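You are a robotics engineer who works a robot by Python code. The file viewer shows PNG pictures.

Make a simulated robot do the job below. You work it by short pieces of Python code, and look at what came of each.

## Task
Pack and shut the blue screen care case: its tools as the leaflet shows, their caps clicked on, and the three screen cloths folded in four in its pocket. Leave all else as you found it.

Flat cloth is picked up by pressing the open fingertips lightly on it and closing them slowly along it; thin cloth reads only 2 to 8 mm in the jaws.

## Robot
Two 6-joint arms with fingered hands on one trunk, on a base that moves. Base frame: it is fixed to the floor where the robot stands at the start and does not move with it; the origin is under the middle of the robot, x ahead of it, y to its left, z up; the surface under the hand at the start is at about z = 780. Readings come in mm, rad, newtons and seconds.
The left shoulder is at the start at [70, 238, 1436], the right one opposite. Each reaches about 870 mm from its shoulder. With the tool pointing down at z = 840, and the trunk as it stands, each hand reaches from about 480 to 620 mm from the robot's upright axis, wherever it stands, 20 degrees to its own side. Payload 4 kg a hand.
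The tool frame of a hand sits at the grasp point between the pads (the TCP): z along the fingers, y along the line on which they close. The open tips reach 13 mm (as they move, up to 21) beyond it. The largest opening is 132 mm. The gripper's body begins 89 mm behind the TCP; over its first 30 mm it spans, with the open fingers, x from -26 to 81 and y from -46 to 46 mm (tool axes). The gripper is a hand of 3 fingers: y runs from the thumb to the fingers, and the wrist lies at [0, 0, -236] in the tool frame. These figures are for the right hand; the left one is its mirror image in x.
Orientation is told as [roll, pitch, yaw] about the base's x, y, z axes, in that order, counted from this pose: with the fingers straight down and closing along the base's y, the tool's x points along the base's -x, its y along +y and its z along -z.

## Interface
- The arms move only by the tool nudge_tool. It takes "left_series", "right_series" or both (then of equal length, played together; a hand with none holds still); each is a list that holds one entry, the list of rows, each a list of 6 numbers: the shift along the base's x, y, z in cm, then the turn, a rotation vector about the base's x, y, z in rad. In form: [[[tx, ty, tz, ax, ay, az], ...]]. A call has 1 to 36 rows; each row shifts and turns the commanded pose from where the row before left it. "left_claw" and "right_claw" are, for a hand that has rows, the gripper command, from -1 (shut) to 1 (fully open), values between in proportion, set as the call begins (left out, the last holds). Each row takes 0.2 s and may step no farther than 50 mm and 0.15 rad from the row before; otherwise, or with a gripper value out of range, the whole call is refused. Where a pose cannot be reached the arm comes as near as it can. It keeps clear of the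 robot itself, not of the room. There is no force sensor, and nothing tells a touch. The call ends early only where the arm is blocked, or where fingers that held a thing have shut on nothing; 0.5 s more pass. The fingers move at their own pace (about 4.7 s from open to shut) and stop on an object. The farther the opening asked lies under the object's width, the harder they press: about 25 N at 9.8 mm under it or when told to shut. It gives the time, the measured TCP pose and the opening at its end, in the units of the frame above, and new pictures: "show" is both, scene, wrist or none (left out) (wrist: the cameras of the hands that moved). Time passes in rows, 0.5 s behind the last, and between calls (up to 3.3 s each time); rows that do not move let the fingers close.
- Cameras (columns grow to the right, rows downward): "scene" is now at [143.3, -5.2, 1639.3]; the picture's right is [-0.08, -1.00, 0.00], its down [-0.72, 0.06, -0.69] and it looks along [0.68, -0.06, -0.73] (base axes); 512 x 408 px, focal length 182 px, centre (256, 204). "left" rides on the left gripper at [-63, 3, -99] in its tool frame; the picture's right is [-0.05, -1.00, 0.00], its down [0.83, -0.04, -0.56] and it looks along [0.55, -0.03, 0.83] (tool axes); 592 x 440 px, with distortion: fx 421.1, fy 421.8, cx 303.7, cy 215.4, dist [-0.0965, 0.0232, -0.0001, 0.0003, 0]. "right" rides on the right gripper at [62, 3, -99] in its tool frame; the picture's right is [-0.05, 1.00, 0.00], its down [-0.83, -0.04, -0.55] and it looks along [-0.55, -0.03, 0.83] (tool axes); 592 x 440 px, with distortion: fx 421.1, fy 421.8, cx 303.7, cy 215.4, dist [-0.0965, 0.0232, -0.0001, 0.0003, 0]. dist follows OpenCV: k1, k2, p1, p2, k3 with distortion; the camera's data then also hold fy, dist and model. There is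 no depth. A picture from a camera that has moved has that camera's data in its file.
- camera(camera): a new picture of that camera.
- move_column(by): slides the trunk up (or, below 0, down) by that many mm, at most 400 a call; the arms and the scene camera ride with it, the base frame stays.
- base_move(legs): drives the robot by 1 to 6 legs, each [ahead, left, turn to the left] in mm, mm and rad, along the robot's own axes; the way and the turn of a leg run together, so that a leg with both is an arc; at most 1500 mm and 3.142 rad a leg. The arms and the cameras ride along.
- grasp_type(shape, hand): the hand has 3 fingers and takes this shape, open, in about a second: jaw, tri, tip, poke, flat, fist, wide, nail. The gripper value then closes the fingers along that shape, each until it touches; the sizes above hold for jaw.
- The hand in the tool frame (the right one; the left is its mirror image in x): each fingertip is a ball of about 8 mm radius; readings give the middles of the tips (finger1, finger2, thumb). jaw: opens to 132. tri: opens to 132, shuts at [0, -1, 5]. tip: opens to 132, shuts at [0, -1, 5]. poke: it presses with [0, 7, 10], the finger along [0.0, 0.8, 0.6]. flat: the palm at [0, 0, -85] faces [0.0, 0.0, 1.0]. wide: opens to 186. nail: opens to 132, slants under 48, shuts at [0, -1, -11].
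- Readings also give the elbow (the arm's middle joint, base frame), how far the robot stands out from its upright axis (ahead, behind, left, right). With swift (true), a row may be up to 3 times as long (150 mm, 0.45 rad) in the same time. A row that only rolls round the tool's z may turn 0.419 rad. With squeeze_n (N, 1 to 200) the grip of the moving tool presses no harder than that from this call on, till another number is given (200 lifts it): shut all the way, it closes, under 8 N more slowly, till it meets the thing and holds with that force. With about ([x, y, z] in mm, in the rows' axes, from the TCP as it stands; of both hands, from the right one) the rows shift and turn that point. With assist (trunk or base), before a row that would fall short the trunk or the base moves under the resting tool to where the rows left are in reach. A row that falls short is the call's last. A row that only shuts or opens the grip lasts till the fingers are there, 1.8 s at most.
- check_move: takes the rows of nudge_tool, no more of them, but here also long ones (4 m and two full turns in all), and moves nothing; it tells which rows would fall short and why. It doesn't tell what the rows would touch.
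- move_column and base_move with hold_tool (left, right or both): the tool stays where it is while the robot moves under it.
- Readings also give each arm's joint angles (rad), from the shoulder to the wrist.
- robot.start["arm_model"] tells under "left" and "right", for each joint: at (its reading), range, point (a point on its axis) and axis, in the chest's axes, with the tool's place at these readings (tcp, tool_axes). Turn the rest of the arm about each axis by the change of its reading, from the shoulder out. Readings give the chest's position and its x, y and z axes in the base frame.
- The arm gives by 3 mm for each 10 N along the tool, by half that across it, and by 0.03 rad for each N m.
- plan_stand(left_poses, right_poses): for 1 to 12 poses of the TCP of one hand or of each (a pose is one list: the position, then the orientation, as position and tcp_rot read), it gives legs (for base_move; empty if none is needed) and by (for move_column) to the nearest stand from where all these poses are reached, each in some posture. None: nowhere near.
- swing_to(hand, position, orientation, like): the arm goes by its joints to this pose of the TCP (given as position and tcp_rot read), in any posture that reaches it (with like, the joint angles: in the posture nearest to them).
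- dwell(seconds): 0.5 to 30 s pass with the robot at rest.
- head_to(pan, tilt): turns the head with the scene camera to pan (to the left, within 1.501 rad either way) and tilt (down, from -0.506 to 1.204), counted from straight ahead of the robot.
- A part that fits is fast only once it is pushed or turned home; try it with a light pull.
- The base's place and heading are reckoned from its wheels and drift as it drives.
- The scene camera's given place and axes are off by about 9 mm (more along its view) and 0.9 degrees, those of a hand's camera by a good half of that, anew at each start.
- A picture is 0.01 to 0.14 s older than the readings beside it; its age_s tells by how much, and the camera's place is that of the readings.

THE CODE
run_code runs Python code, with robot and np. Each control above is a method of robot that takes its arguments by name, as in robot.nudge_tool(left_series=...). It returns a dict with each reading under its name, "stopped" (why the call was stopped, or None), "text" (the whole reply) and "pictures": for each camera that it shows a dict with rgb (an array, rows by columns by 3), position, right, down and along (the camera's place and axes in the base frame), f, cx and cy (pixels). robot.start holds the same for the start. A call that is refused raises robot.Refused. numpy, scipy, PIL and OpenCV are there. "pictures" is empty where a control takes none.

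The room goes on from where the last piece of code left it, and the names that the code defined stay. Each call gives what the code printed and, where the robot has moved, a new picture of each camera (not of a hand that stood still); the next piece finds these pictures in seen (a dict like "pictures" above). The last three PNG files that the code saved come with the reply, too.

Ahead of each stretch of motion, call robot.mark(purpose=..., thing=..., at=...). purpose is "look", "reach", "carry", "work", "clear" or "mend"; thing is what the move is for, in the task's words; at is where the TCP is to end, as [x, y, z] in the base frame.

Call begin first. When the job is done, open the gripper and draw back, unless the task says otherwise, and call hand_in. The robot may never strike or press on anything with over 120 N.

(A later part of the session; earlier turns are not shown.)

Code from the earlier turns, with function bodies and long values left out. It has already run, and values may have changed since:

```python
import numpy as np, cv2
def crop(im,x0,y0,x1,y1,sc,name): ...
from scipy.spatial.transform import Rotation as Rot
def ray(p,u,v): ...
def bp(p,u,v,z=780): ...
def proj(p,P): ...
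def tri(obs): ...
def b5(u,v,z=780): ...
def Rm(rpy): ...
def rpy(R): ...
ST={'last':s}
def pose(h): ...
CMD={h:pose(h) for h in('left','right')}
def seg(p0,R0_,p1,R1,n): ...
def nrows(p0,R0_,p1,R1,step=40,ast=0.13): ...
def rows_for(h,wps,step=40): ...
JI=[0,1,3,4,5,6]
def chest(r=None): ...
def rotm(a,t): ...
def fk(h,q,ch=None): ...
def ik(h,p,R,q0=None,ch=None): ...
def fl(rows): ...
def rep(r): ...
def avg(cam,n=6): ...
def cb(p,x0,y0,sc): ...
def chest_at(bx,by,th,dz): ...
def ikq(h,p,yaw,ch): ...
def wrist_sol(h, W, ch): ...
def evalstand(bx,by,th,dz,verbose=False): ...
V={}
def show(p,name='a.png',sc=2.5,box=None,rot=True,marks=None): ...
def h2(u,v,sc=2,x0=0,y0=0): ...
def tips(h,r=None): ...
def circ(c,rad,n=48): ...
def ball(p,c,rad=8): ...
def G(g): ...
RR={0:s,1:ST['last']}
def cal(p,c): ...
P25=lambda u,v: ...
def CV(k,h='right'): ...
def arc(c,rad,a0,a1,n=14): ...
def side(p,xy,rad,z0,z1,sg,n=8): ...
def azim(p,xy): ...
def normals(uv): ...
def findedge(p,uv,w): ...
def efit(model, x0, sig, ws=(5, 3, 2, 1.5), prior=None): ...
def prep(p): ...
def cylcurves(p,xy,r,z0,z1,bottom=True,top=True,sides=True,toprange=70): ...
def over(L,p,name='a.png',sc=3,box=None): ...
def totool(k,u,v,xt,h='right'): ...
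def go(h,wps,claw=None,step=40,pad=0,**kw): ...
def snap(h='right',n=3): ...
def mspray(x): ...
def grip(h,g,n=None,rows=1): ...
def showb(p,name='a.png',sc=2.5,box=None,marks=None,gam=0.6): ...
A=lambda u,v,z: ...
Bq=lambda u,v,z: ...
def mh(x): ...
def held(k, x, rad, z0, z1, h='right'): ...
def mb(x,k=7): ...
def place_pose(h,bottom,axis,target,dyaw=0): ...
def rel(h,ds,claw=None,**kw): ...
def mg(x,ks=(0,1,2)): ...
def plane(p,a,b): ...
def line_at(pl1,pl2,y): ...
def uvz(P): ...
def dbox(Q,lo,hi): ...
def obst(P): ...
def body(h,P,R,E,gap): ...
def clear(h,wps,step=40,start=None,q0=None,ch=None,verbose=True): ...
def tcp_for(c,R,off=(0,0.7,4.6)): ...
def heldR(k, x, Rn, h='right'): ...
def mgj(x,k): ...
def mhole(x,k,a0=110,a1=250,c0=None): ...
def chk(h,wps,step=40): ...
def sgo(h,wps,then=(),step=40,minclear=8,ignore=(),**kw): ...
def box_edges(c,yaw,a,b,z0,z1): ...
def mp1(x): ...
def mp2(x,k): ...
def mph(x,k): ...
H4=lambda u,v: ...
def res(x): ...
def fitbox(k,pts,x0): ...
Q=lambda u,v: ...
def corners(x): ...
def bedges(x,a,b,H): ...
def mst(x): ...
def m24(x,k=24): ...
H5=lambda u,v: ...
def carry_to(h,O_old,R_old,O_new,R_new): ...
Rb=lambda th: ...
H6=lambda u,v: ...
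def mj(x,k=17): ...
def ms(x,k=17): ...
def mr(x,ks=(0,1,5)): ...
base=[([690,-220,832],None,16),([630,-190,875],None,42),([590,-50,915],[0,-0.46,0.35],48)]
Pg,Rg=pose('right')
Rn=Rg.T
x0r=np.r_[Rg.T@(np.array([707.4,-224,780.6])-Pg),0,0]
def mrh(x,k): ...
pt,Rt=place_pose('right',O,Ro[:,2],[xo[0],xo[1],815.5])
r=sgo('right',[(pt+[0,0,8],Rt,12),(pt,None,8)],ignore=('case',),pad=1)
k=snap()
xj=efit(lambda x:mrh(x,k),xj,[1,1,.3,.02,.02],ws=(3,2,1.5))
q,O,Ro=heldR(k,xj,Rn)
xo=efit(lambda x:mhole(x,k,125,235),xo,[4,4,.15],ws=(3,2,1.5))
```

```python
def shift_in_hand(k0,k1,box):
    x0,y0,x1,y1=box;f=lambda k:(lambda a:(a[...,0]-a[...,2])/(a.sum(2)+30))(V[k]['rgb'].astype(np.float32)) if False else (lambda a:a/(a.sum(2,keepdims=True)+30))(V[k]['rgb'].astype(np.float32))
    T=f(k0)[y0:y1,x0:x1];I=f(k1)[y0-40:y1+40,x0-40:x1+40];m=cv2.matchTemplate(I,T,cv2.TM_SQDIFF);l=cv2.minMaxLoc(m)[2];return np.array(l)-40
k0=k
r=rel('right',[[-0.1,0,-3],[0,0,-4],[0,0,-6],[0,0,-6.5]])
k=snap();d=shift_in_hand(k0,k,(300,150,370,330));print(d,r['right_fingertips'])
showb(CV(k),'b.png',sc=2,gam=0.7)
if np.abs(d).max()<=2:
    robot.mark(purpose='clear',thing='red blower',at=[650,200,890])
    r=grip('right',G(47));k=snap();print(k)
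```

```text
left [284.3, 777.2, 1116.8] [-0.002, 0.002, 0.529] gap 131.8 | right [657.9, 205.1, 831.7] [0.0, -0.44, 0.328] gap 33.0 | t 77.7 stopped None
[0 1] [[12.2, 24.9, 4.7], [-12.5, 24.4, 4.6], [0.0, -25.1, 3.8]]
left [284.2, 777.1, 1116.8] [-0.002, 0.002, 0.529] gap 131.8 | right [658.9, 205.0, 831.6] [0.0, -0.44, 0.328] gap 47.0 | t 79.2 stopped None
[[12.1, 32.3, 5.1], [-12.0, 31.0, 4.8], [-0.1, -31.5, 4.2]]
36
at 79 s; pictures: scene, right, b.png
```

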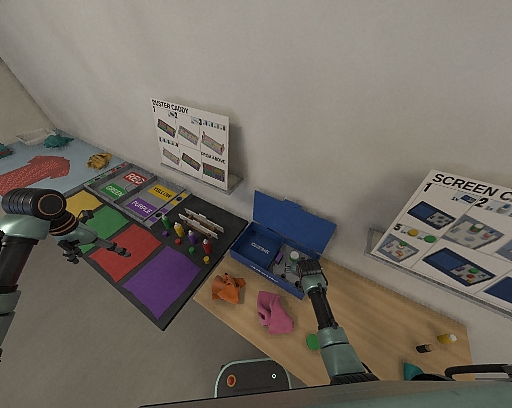

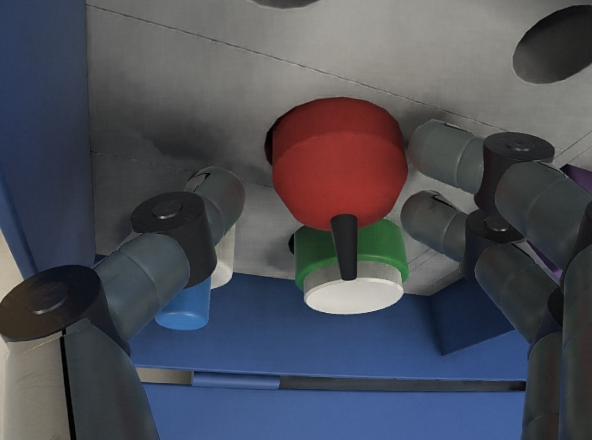

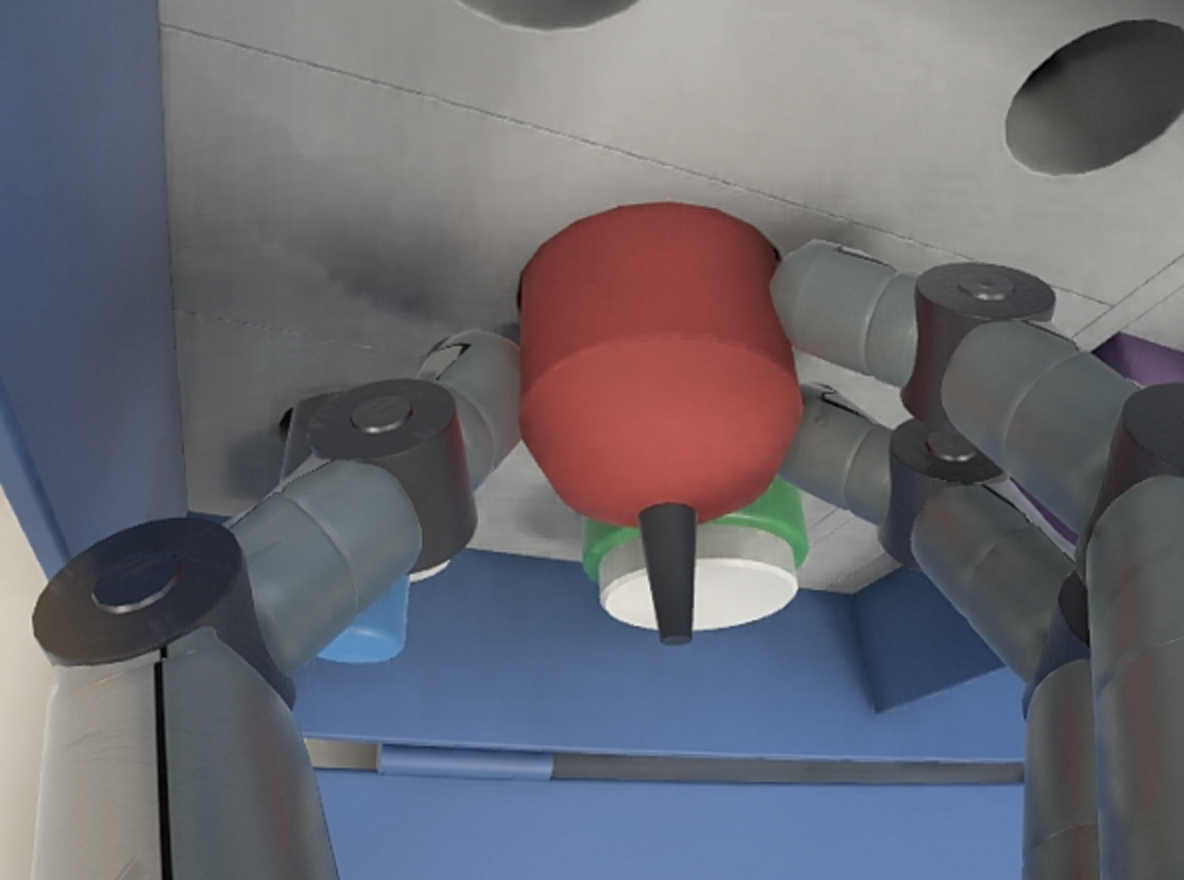

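```python
print('ytop',tri([(CV(1),*P25(418,1062)),(CV(5),194.5,397)]),'btop',tri([(CV(1),*P25(573,945)),(CV(5),237,329)]))
def my(x,ks=(1,5),sd=True):
    L=[]
    for kk in ks:
        p=CV(kk);a=azim(p,x[:2])
        L+=cylcurves(p,x[:2],x[2],x[3],x[4],top=False,sides=sd)+[(p,arc([*x[:2],x[6]],x[5],a-80,a+80)),(p,arc([*x[:2],x[4]],x[5],a+110,a+250))]
    return L
xy=efit(my,[650,-381,13.5,780,836,10,846],[6,6,2,.5,6,2,6],ws=(6,4,2,1.5));print(xy)
over(my(xy),CV(1),'a.png',sc=8,box=(140,295,270,440))
def mbr(x,ks=(1,2,5)):
    L=[]
    for kk in ks:
        p=CV(kk);a=azim(p,x[:2])
        L+=cylcurves(p,x[:2],x[2],x[3],x[4],top=False)+[(p,arc([*x[:2],x[4]],x[2]-1.3,a+110,a+250)),(p,arc([*x[:2],x[6]],x[5],a-80,a+80))]
    return L
xbr=efit(mbr,[577.5,-298,10,780,828,9.5,848],[4,4,2,.5,6,2,6],ws=(5,3,2,1.5));print(xbr)
over(mbr(xbr),CV(2),'b.png',sc=8,box=(150,315,250,440))
print('ycap',bp(CV(5),80,219,797))
for nm,p_,o in [('yellow',(650,-379,830),[0,-0.4,-0.1]),('yellow',(650,-379,830),[0,-0.4,-0.5]),('brush',(579,-296,830),[0,-0.15,-0.1]),('ycap',(478,-385,795),[0,0,-0.3]),('gcap',(430,66,795),[0,0,0])]:
    for dz in(0,50):
        q,e=ik('right',np.array(p_)+[-dz,0,dz],Rm(o),[-0.5,0.8,0,1.3,0.8,-1,-1.5]);print(nm,o,np.round(q,2).tolist(),round(e,1))
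```

```text
ytop (array([ 659.1, -382.4,  836.9]), [0.2, 0.2]) btop (array([ 576.6, -297.8,  850.5]), [0.1, 0.1])
rms 0.59
[ 652.7 -379.5   12.8  780.3  830.9    8.9  841.4]
rms 0.44
[ 580.7 -299.8   10.2  781.6  829.8    9.3  849.3]
ycap [ 479.6 -388.6  797. ]
yellow [0, -0.4, -0.1] [-0.66, 1.01, 0.0, 0.98, 1.72, -0.34, -1.86] 0.0
yellow [0, -0.4, -0.1] [-1.15, 1.26, 0.0, 1.27, 2.86, -0.07, -2.59] 13.0
yellow [0, -0.4, -0.5] [-0.66, 1.01, 0.0, 1.1, 1.01, -0.41, -0.79] 0.0
yellow [0, -0.4, -0.5] [-1.15, 1.3, 0.0, 1.39, 0.46, -0.24, 0.22] 12.7
brush [0, -0.15, -0.1] [-0.88, 1.11, 0.0, 1.39, 1.23, -0.49, -1.13] 0.0
brush [0, -0.15, -0.1] [-1.15, 1.32, 0.0, 1.55, 1.14, -0.36, -0.78] 35.3
ycap [0, 0, -0.3] [-0.87, 0.97, 0.0, 1.06, 1.67, -0.56, -1.59] 0.0
ycap [0, 0, -0.3] [-1.15, 1.1, 0.0, 1.22, 1.97, -0.46, -1.67] 23.3
gcap [0, 0, 0] [-0.54, -0.0, 0.0, 1.83, -0.0, -1.3, -1.04] 0.0
gcap [0, 0, 0] [-0.72, -0.14, 0.0, 2.08, -0.1, -1.36, -1.11] 0.0
at 79 s; pictures: a.png, b.png
```

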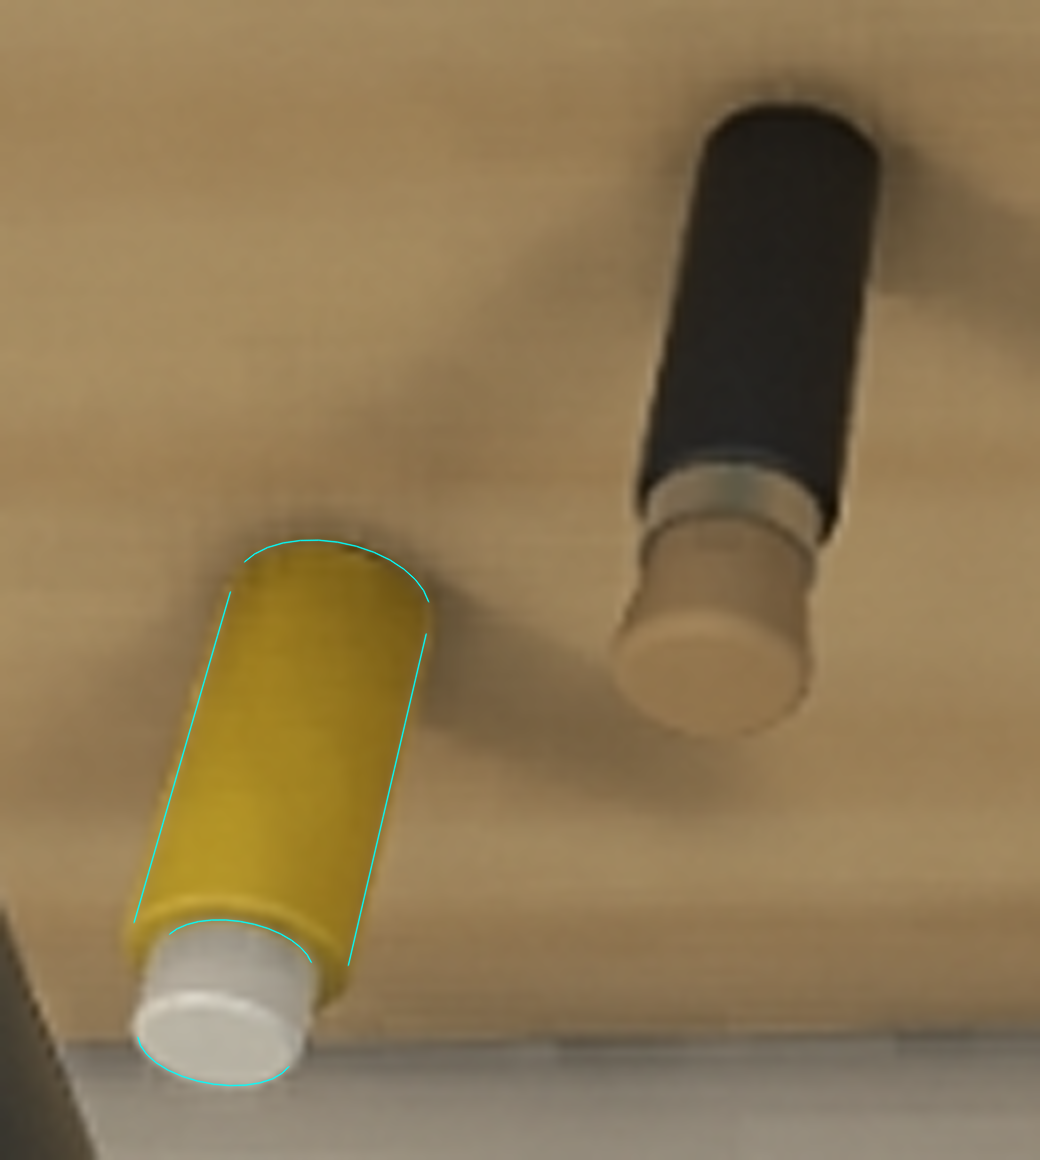

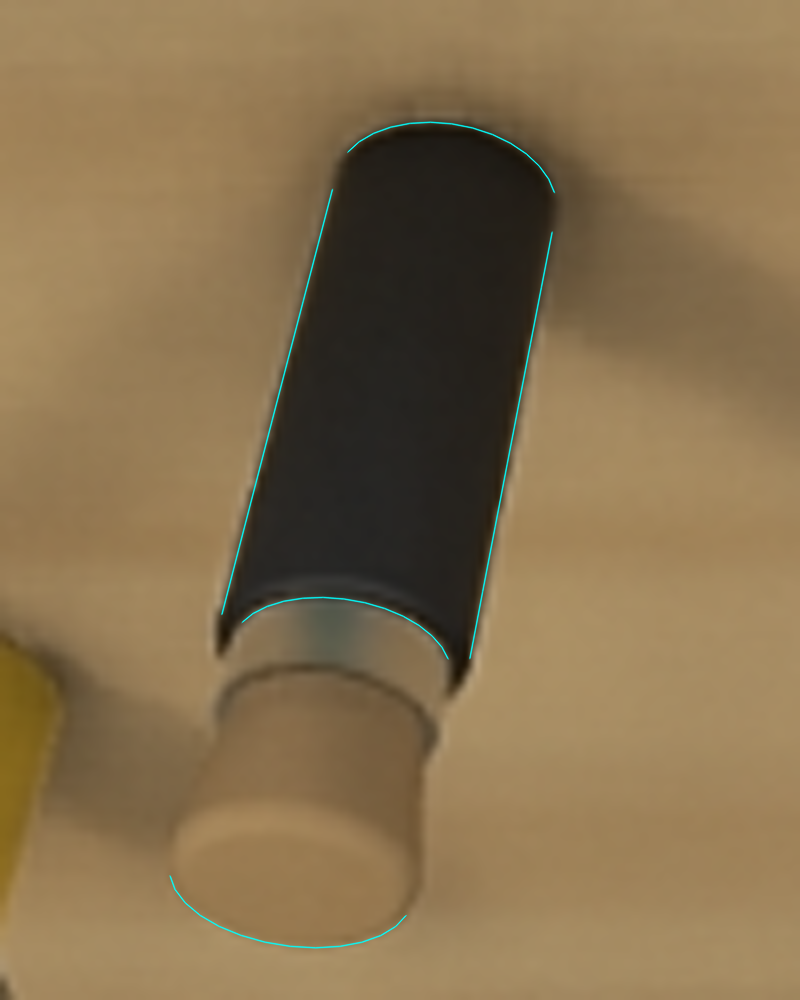

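```python
for kk,a,b in((7,P25(575,507),P25(270,705)),(30,h2(404,410),h2(160,575)),(36,(165,210),(47,297)),(2,P25(350,530),P25(75,762)),(1,P25(118,543),P25(75,762))):
    print(kk,RR[kk]['right_fingertips'][2],totool(kk,*a,10),totool(kk,*b,13))
for kk,a,b in((7,P25(1120,358),P25(1428,520)),(30,h2(948,285),h2(1175,420)),(2,P25(1355,365),None)):
    print(kk,RR[kk]['right_fingertips'][0],totool(kk,*a,21),b and totool(kk,*b,24))
# current case frame from the last views
print(bp(CV(33),*P25(1288,141),811.3),bp(CV(33),*P25(283,425),811.3),bp(CV(33),*P25(287,135),811.3),bp(CV(33),*P25(208,638),858))
xbh=efit(lambda x:mhole(x,35,0,200),[610,249,11.6],[4,4,.3],ws=(8,4,2,1.5));print(xbh,bp(CV(35),*h2(1103,97),811.5))
```

```text
7 [-0.1, -13.0, 4.1] [ 10.  -23.1 -16. ] [ 13.  -41.  -45.8]
30 [-0.2, -21.7, 4.1] [ 10.  -29.7 -16.9] [ 13.  -45.5 -47.4]
36 [-0.1, -31.5, 4.2] [ 10.  -38.7 -17.8] [ 13.  -51.3 -49.4]
2 [0.1, -41.1, 4.4] [ 10.  -45.  -17.5] [ 13.  -53.9 -50.7]
1 [-0.1, -74.3, 3.9] [ 10.  -69.1 -17.8] [ 13.  -53.8 -51. ]
7 [12.5, 12.6, 5.7] [ 21.   28.4 -12.9] [ 24.   38.9 -45.8]
30 [11.8, 19.7, 5.0] [ 21.   33.9 -13.9] [ 24.   40.5 -47.2]
2 [11.6, 39.7, 4.7] [ 21.   49.2 -16. ] None
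[642.2 283.  811.3] [757.5 126.8 811.3] [680.1 134.4 811.3] [762.8 121.2 858. ]
rms 0.25
[609.8 250.2  11.7] [608.9 249.8 811.5]
at 79 s; pictures: none, as the robot has not moved
```

```python
def trace(h,wps,step=40,q0=None,ch=None,start=None):
    CMD[h]=start or pose(h);rows,_=rows_for(h,wps,step);p,R=CMD[h];q=np.array(q0 if q0 is not None else ST['last'][h+'_joint angles'])
    for row in rows:
        p=p+np.array(row[:3])*10;R=Rot.from_rotvec(row[3:]).as_matrix()@R;q,e=ik(h,p,R,q,ch);print(p.round(),np.round(q[JI],2).tolist(),round(e,1))
Rg=Rm([0,-0.32,-0.45]);pg=tcp_for([654.5,-377.5,825.5],Rg)
P,R=pose('right')
w=[(P+[-4,-1,30],None,30),([640,180,905],None,40),([595,50,905],[0,-0.34,0.1],48),([610,-200,890],[0,-0.32,-0.3],48),([622,-345,872],Rg,48)]
trace('right',w+[(pg,None)]);print(chk('right',w+[(pg,None)]));clear('right',w+[(pg,None)])
```

```text
[657. 204. 847.] [-0.05, -0.07, 1.54, -0.17, -1.06, -1.34] 0.0
[655. 204. 862.] [-0.07, -0.08, 1.6, -0.17, -1.11, -1.35] 0.0
[647. 192. 883.] [-0.11, -0.07, 1.72, -0.15, -1.18, -1.36] 0.0
[640. 180. 905.] [-0.15, -0.05, 1.83, -0.13, -1.24, -1.37] 0.0
[625. 137. 905.] [-0.23, 0.05, 1.91, -0.07, -1.29, -1.27] 0.0
[610.  93. 905.] [-0.32, 0.17, 1.98, 0.01, -1.32, -1.14] 0.0
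[595.  50. 905.] [-0.41, 0.31, 2.04, 0.1, -1.32, -0.98] 0.0
[598.   8. 902.] [-0.48, 0.49, 2.04, 0.2, -1.26, -0.82] 0.0
[600. -33. 900.] [-0.56, 0.67, 2.03, 0.29, -1.17, -0.65] 0.0
[602. -75. 898.] [-0.66, 0.85, 2.0, 0.37, -1.05, -0.47] 0.0
[ 605. -117.  895.] [-0.76, 1.02, 1.95, 0.43, -0.92, -0.29] 0.0
[ 608. -158.  892.] [-0.89, 1.2, 1.9, 0.46, -0.77, -0.09] 0.0
[ 610. -200.  890.] [-1.04, 1.38, 1.83, 0.45, -0.6, 0.16] 0.0
[ 613. -236.  886.] [-1.15, 1.48, 1.74, 0.41, -0.47, 0.33] 1.2
[ 616. -272.  881.] [-1.15, 1.45, 1.64, 0.49, -0.4, 0.25] 3.3
[ 619. -309.  876.] [-1.15, 1.42, 1.53, 0.62, -0.31, 0.11] 2.1
[ 622. -345.  872.] [-1.11, 1.36, 1.42, 0.89, -0.27, -0.2] 0.0
[ 637. -361.  851.] [-0.82, 1.14, 1.24, 1.15, -0.41, -0.76] 0.0
[ 653. -378.  830.] [-0.6, 1.02, 1.03, 1.25, -0.49, -1.09] 0.0
right hand would fall short: row 14, 15 (row 14: joint 1 at its end (1 is at the shoulder); short by 12.0 mm and 0.017 rad; another posture of the arm reaches the last pose; with assist the robot looks for a place from which the rows are in reach)
rows 19 ikerr 3.3 q [-0.6, 1.02, 0.0, 1.03, 1.25, -0.49, -1.09] near {'ledge': (2, 18, 0), 'leaflet': (17, 18, 0), 'case': (17, 0, 6)}
at 79 s; pictures: scene
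```

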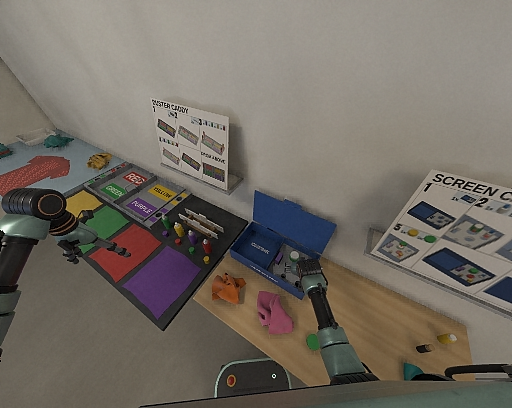

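```python
Rg=Rm([0,-0.34,-0.12]);pg=tcp_for([654.5,-377.5,825.5],Rg)
P,R=pose('right')
robot.mark(purpose='reach',thing='yellow bottle',at=pg.tolist())
r=sgo('right',[(P+[-4,-1,30],None,30),([640,180,905],None,40),([610,70,910],[0,-0.36,0.25],48)],ignore=('case',))
r=robot.base_move(legs=[[0,0,-0.33]]);rep(r)
r=sgo('right',[([575,-270,905],Rg,45),([612,-372,872],None,40)],then=[(pg,None)],claw=G(44),minclear=6)
k=snap();print(k)
xy2=efit(lambda x:my(x,(k,)),[654.5,-377.5,13.3,780.3,831,10,841],[5,5,1,.3,3,1,3],ws=(14,7,3,1.5));print(xy2)
over(my(xy2,(k,)),CV(k),'a.png',sc=5,box=(220,20,440,220))
```

```text
rows 7 ikerr 0.0 q [-0.36, 0.3, 0.0, 2.01, 0.14, -1.31, -1.15] near {'case': (17, 0, 6)}
left [284.5, 776.9, 1117.0] [-0.002, 0.002, 0.529] gap 131.8 | right [610.0, 70.1, 910.5] [0.003, -0.361, 0.253] gap 46.4 | t 81.2 stopped None
left [476.2, 688.6, 1116.8] [-0.002, 0.002, 0.199] gap 131.8 | right [555.0, -85.3, 910.6] [0.002, -0.361, -0.077] gap 46.4 | t 82.8 stopped None
rows 10 ikerr 0.0 q [0.06, 0.74, 0.0, 0.89, 0.92, -0.81, -1.78] near {'ledge': (11, 9, 0), 'leaflet': (24, 9, 0)}
left [476.8, 687.2, 1117.4] [-0.002, 0.002, 0.199] gap 131.8 | right [612.7, -372.4, 871.4] [0.004, -0.34, -0.12] gap 43.8 | t 84.9 stopped None
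37
rms 0.36
[ 654.6 -379.3   13.7  780.3  830.7    9.9  840.1]
at 85 s; pictures: scene, right, left, a.png
```

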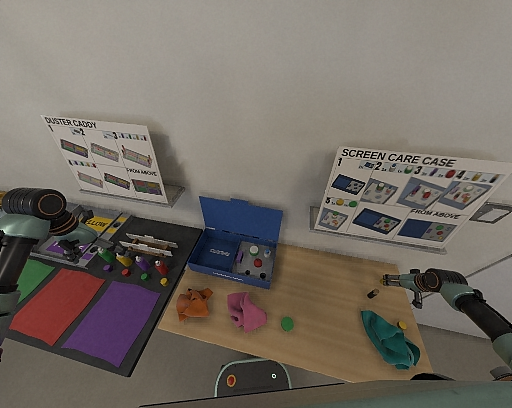

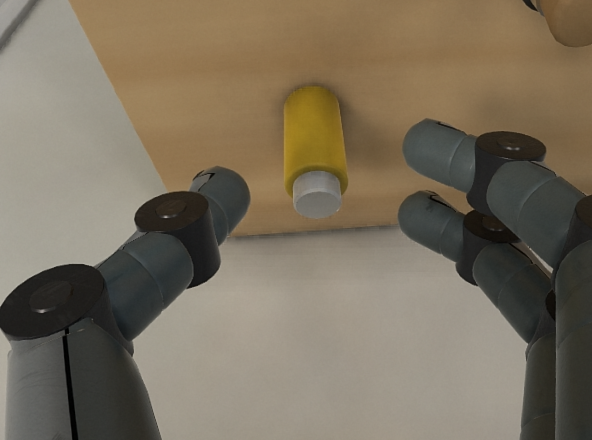

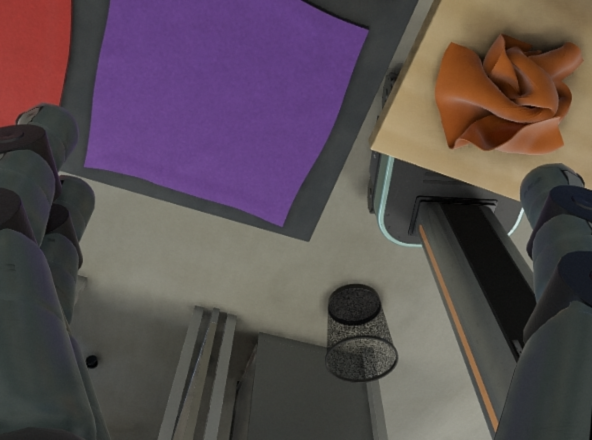

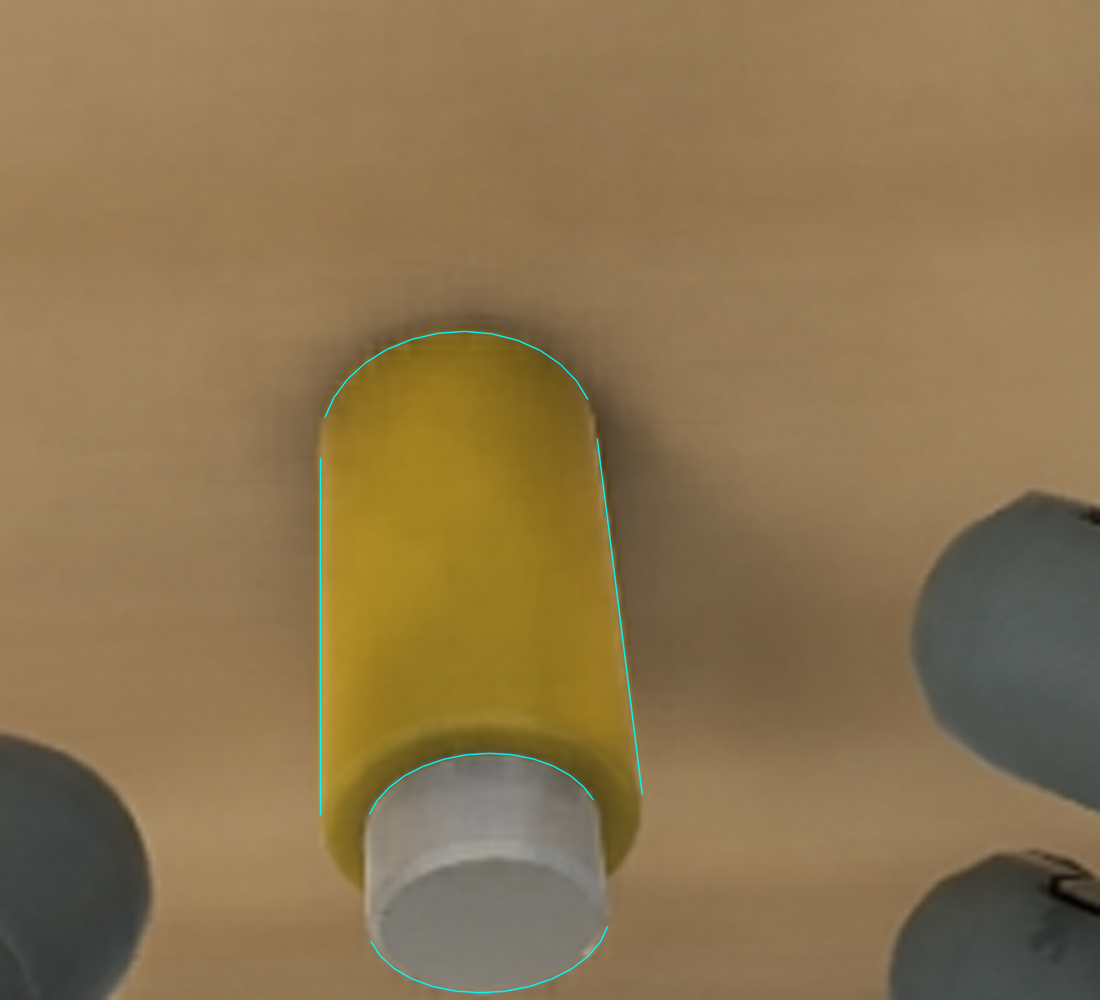

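```python
pg=tcp_for([654.6,-379.3,824.8],Rg,(0,1.3,4.6))
r=sgo('right',[(pg+[-12,1,14],Rg,22),(pg,None,9)],minclear=6,pad=1)
r=grip('right',-1,9)
k=snap();print(k);show(CV(k),'b.png',sc=2)
Pg,Rg=pose('right');Rn=Rg.T;x0y=np.r_[Rg.T@(np.array([654.6,-379.3,780.3])-Pg),0,0]
assert 15<r['right_finger_gap']<28
robot.mark(purpose='carry',thing='yellow bottle',at=[603,178,850])
r=sgo('right',[(Pg+[-14,1,14],None,20),([605,-365,895],None,35),([565,-270,920],None,45),([555,-85,925],[0,-0.34,-0.2],48)],minclear=6)
r=robot.base_move(legs=[[0,0,0.33]]);rep(r)
r=sgo('right',[([604,150,922],[0,-0.34,0.1],42),([603,177.5,905],None,22),([603,177.5,882],None,23)],then=[([603,177.5,850],None)],ignore=('case',))
k=snap();print(k,r['right_fingertips'])
def myh(x,k):
    q,O,Ro=heldR(k,x,Rn);a=azim(q,[0,0])
    return [(q,arc([0,0,0],13.3,a+115,a+245)),(q,side(q,[0,0],13.5,2,32,-1)),(q,side(q,[0,0],13.5,2,26,1)),(q,arc([0,0,50.4],9.9,a+110,a+250)),(q,arc([0,0,59.8],9.9,a-75,a+75))]
xj=efit(lambda x:myh(x,k),x0y,[2,2,.5,.04,.04])
q,O,Ro=heldR(k,xj,Rn);print(xj-x0y,'bottom',O,'axis',np.degrees(Ro[:2,2]))
showb(CV(k),sc=2.5,marks=[circ([604.5,178.5,811.5],14.6)]+[O+c@Ro.T for q_,c in myh(xj,k)],gam=0.7)
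```

```text
rows 5 ikerr 0.0 q [0.06, 0.75, 0.0, 0.89, 0.92, -0.8, -1.79] near {'ledge': (12, 4, 0), 'leaflet': (25, 4, 0)}
left [477.4, 687.5, 1117.0] [-0.002, 0.002, 0.199] gap 131.8 | right [652.8, -380.9, 828.8] [0.002, -0.34, -0.119] gap 43.8 | t 86.2 stopped None
left [476.6, 687.4, 1117.3] [-0.002, 0.002, 0.199] gap 131.8 | right [652.3, -381.0, 829.0] [0.002, -0.342, -0.119] gap 19.5 | t 88.1 stopped None
[[12.1, 18.9, 5.6], [-12.4, 15.8, 5.9], [0.1, -20.1, 4.7]]
38
rows 10 ikerr 0.0 q [-0.33, 0.27, 0.0, 2.05, 0.09, -1.41, -1.04] near {'ledge': (21, 0, 0)}
left [476.3, 690.2, 1116.1] [-0.004, 0.002, 0.199] gap 131.8 | right [555.9, -82.5, 926.4] [-0.01, -0.344, -0.195] gap 18.9 | t 90.6 stopped None
left [282.0, 777.5, 1117.1] [-0.002, 0.002, 0.534] gap 131.8 | right [610.6, 74.1, 925.5] [-0.005, -0.342, 0.138] gap 18.9 | t 92.2 stopped None
rows 6 ikerr 0.0 q [-0.17, -0.13, 0.0, 1.69, -0.28, -1.21, -1.12] near {'case': (23, 5, 6)}
left [281.3, 777.8, 1117.0] [-0.002, 0.002, 0.534] gap 131.8 | right [602.2, 177.8, 881.9] [-0.004, -0.342, 0.105] gap 18.9 | t 93.7 stopped None
39 [[12.0, 18.1, 6.0], [-12.4, 15.8, 5.9], [-0.4, -19.0, 3.4]]
rms 0.52
[-1.3 -1.9 -0.1 -0.  -0. ] bottom [605.5 178.  833.8] axis [-2.7  0.8]
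at 94 s; pictures: scene, right, left, b.png, a.png
```

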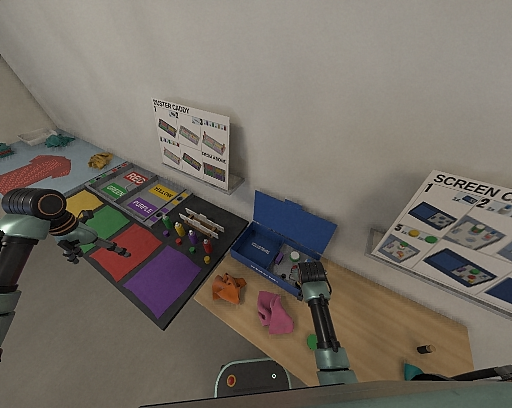

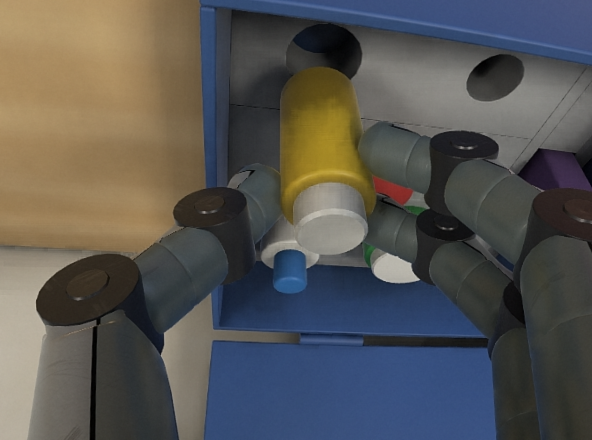

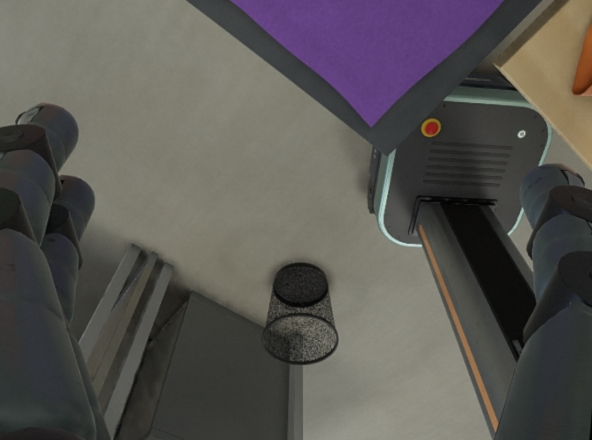

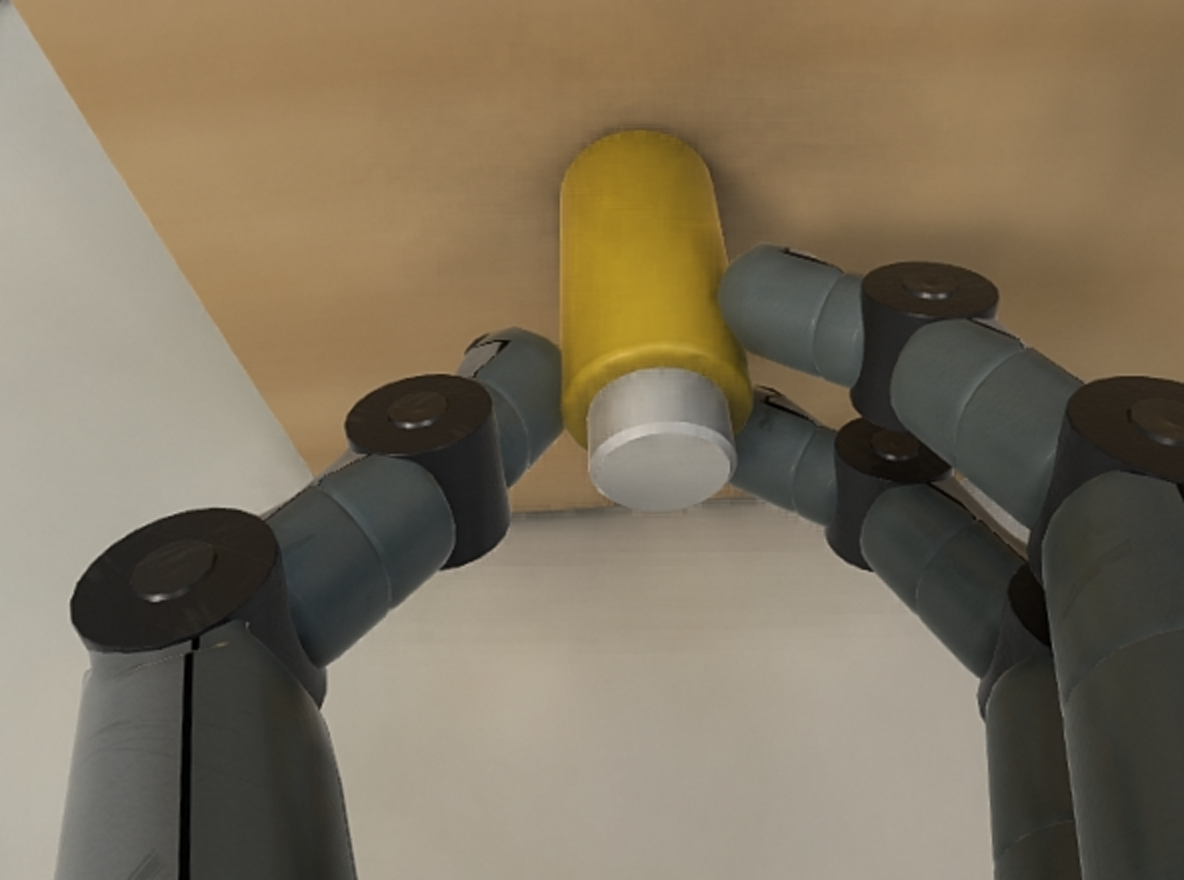

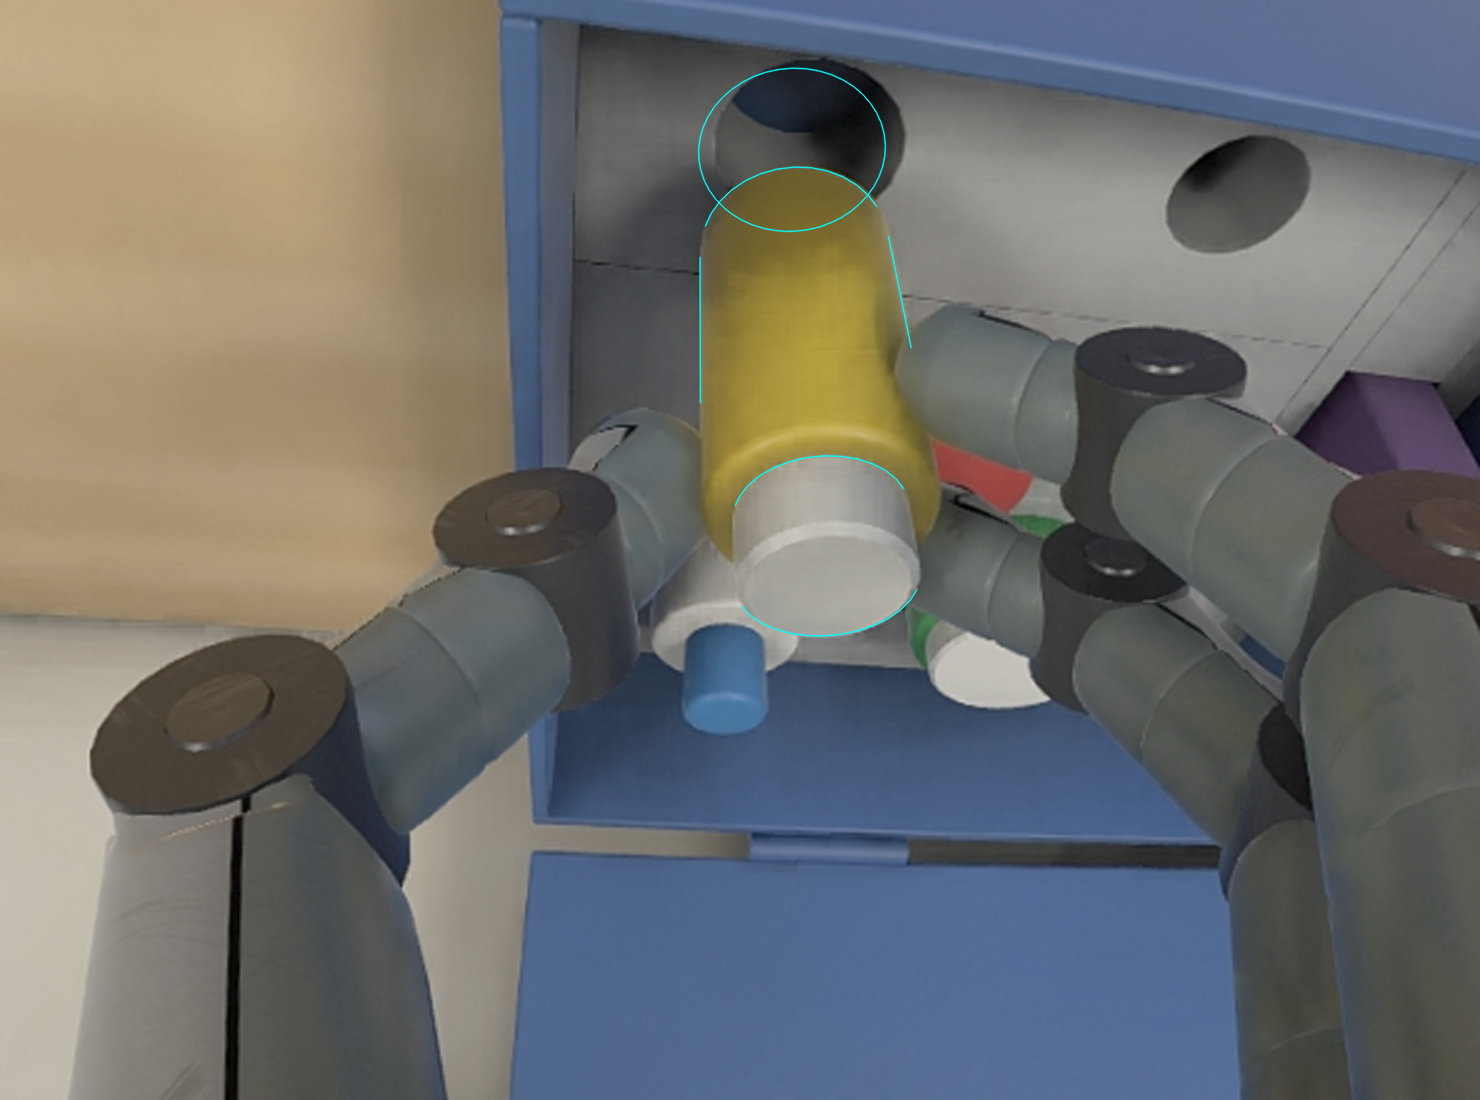

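```python
xo=efit(lambda x:mhole(x,k,60,160)+mhole(x,k,200,300),[603,181,14.6],[4,4,.3],ws=(6,3,1.5));print('hole',xo)
xbh=efit(lambda x:mhole(x,k,0,340),[608.5,252.5,11.7],[4,4,.3],ws=(8,4,2,1.5));print('brush hole',xbh)
pt,Rt=place_pose('right',O,Ro[:,2],[xo[0],xo[1],815.5]);print(pt)
r=sgo('right',[(pt+[0,0,8],Rt,12),(pt,None,8)],ignore=('case',),pad=1)
k=snap();print(k,r['right_fingertips'])
xj=efit(lambda x:myh(x,k),xj,[1,1,.3,.02,.02],ws=(3,2,1.5))
q,O,Ro=heldR(k,xj,Rn);print('bottom',O,'axis',np.degrees(Ro[:2,2]))
xo=efit(lambda x:mhole(x,k,105,150)+mhole(x,k,210,255),xo,[4,4,.15],ws=(3,2,1.5));print('hole',xo)
showb(CV(k),sc=6,box=(230,10,430,180),marks=[circ([*xo[:2],811.5],xo[2])]+[O+c@Ro.T for q_,c in myh(xj,k)],gam=0.7)
```

```text
rms 0.35
hole [603.1 181.1  14.7]
rms 0.24
brush hole [608.6 253.2  11.7]
[602.1 180.3 863.7]
rows 2 ikerr 0.0 q [-0.15, -0.12, 0.0, 1.73, -0.23, -1.3, -1.14] near {}
left [281.3, 778.1, 1116.8] [-0.003, 0.002, 0.534] gap 131.8 | right [603.2, 180.8, 863.9] [0.017, -0.295, 0.098] gap 19.2 | t 95.4 stopped None
40 [[11.5, 17.2, 4.2], [-12.4, 15.8, 5.9], [0.3, -20.5, 3.9]]
rms 0.54
bottom [603.7 181.6 815.6] axis [ 0.8 -0.2]
rms 0.34
hole [603.3 181.1  14.8]
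at 95 s; pictures: scene, right, a.png
```

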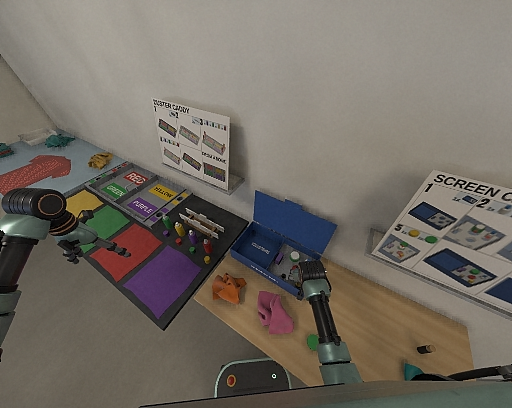

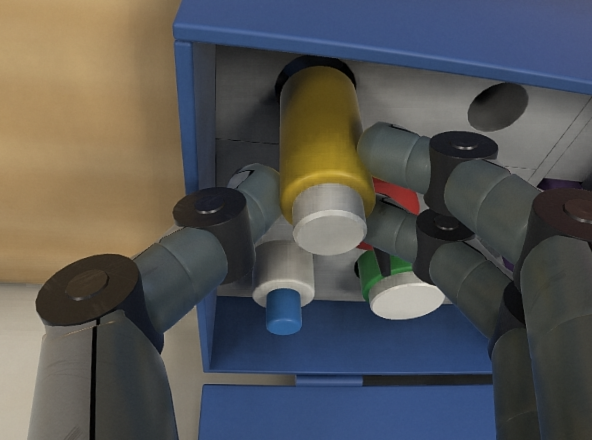

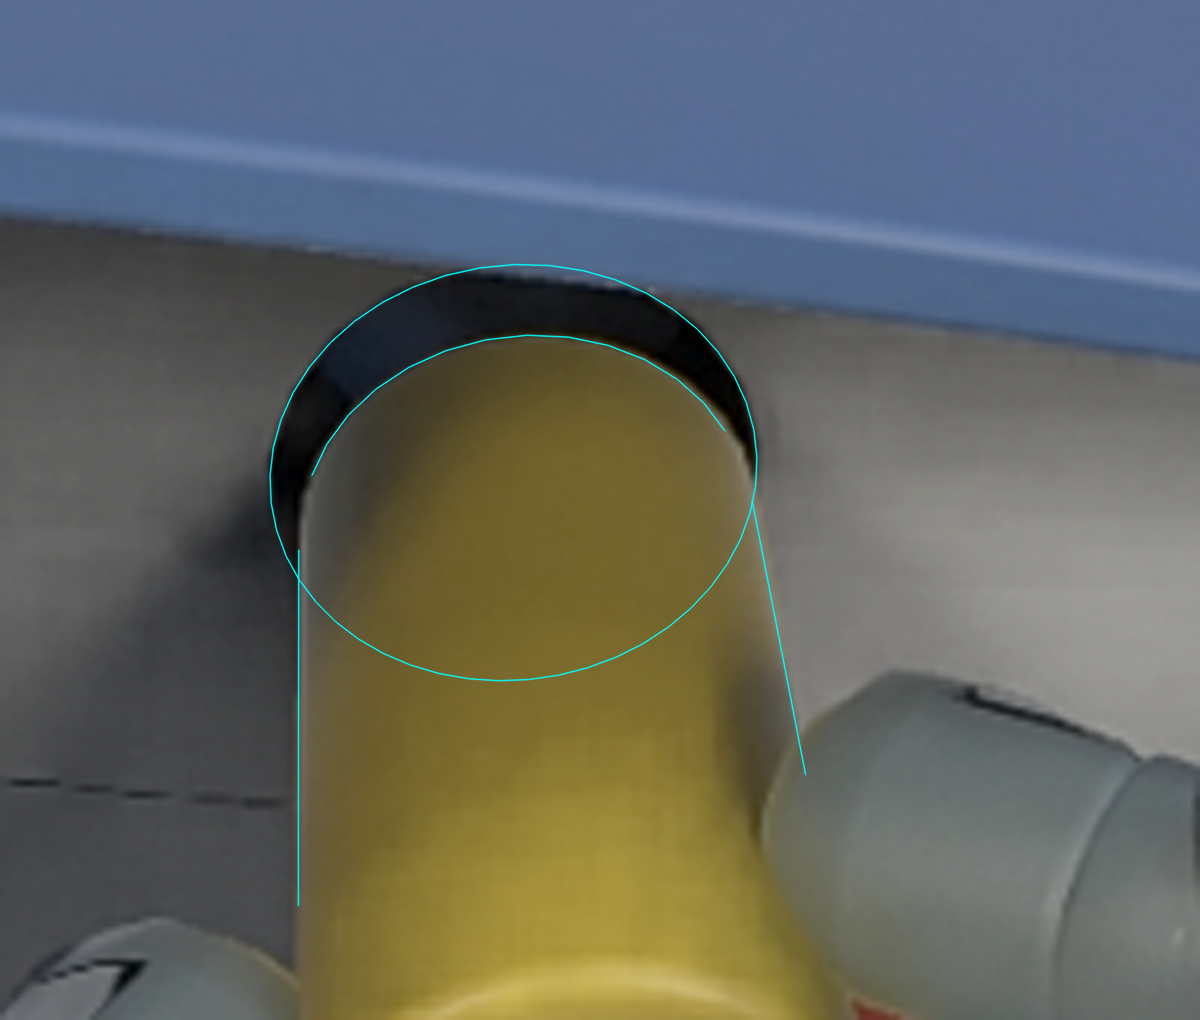

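```python
k0=k
r=rel('right',[[-0.4,-0.4,-2.5],[0,0,-3],[0,0,-3.5],[0,0,-3.5]])
k=snap();d=shift_in_hand(k0,k,(295,150,360,250));print(d,r['right_fingertips'])
showb(CV(k),'b.png',sc=2,gam=0.7)
if np.abs(d).max()<=2:
    robot.mark(purpose='clear',thing='yellow bottle',at=[600,175,890])
    r=grip('right',G(28));k=snap();print(k)
```

```text
left [281.0, 778.7, 1116.5] [-0.003, 0.002, 0.534] gap 131.8 | right [603.0, 181.2, 852.8] [0.016, -0.297, 0.099] gap 19.2 | t 96.7 stopped None
[1 0] [[13.3, 18.0, 5.6], [-12.4, 15.8, 5.9], [0.1, -18.6, 4.1]]
left [281.2, 778.5, 1116.6] [-0.003, 0.002, 0.534] gap 131.8 | right [602.9, 181.2, 852.3] [0.016, -0.295, 0.099] gap 26.9 | t 98.0 stopped None
[[12.6, 22.5, 5.4], [-11.8, 20.2, 5.1], [-0.1, -22.6, 4.6]]
42
at 99 s; pictures: scene, right, b.png
```

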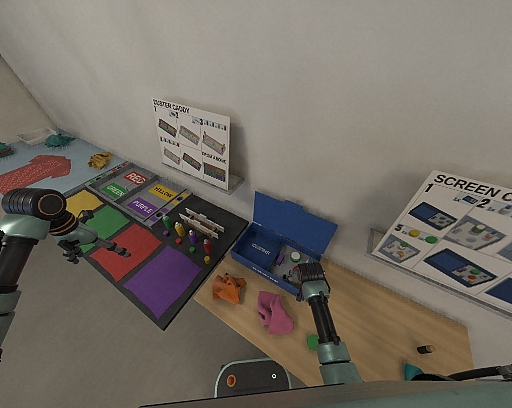

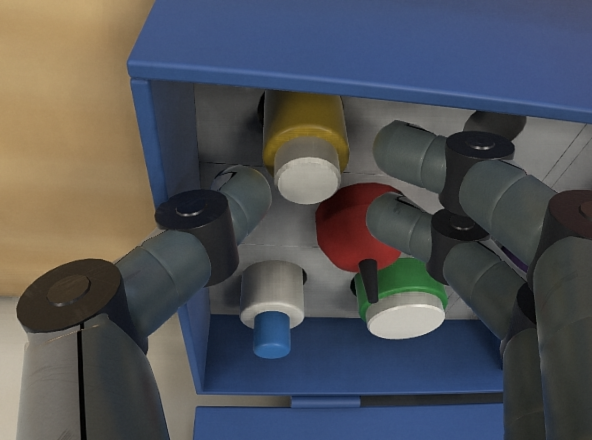

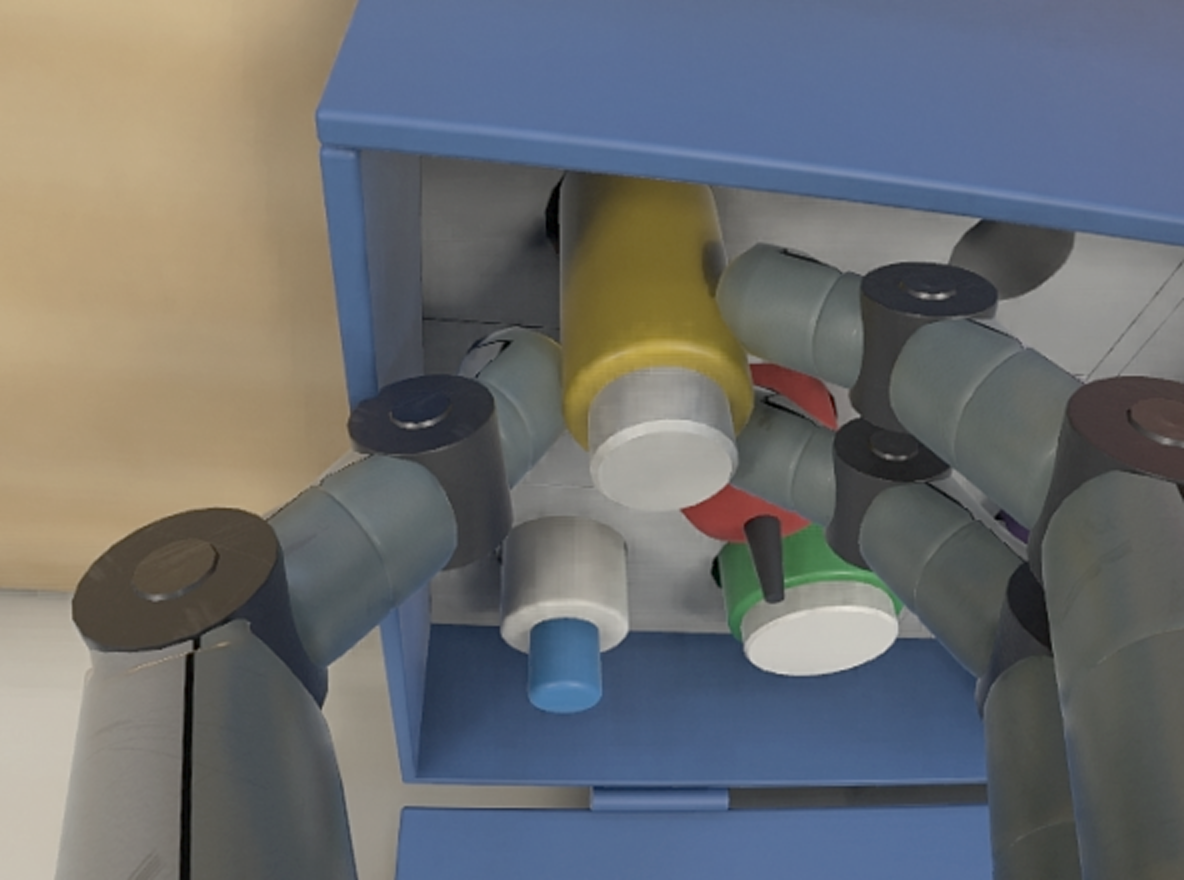

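```python
Rg=Rm([0,-0.11,-0.12]);pg=tcp_for([581,-299,824],Rg)
P,R=pose('right')
robot.mark(purpose='reach',thing='brush',at=pg.tolist())
r=sgo('right',[(P+[-2,1,35],None,35),([595,70,910],[0,-0.25,0.2],45)],ignore=('case',))
r=robot.base_move(legs=[[0,0,-0.28]]);rep(r)
r=sgo('right',[([545,-230,900],Rg,45),([555,-295,880],None,35)],then=[(pg,None)],claw=G(40),minclear=6)
k=snap();print(k)
xbr2=efit(lambda x:mbr(x,(k,)),[581,-299,10.2,781,829.8,9.3,849.3],[5,5,.5,.5,2,1,2],ws=(14,7,3,1.5));print(xbr2)
over(mbr(xbr2,(k,)),CV(k),'a.png',sc=5,box=(220,40,440,280))
```

```text
rows 5 ikerr 0.0 q [-0.33, 0.3, 0.0, 2.01, 0.17, -1.45, -1.11] near {}
left [281.6, 777.4, 1117.2] [-0.002, 0.002, 0.534] gap 131.8 | right [594.8, 68.2, 907.9] [0.002, -0.253, 0.19] gap 26.6 | t 100.6 stopped None
left [448.6, 705.4, 1117.6] [0.0, 0.003, 0.251] gap 131.8 | right [551.1, -63.0, 907.6] [0.003, -0.253, -0.093] gap 26.6 | t 101.8 stopped None
rows 8 ikerr 0.0 q [-0.24, 0.8, 0.0, 1.3, 0.84, -1.04, -1.4] near {}
left [448.2, 705.7, 1117.4] [-0.002, 0.002, 0.251] gap 131.8 | right [554.9, -293.1, 880.4] [0.0, -0.106, -0.122] gap 38.1 | t 104.0 stopped None
43
rms 0.24
[ 582.3 -298.5   10.3  781.1  829.6    9.6  848.5]
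at 104 s; pictures: scene, right, left, a.png
```

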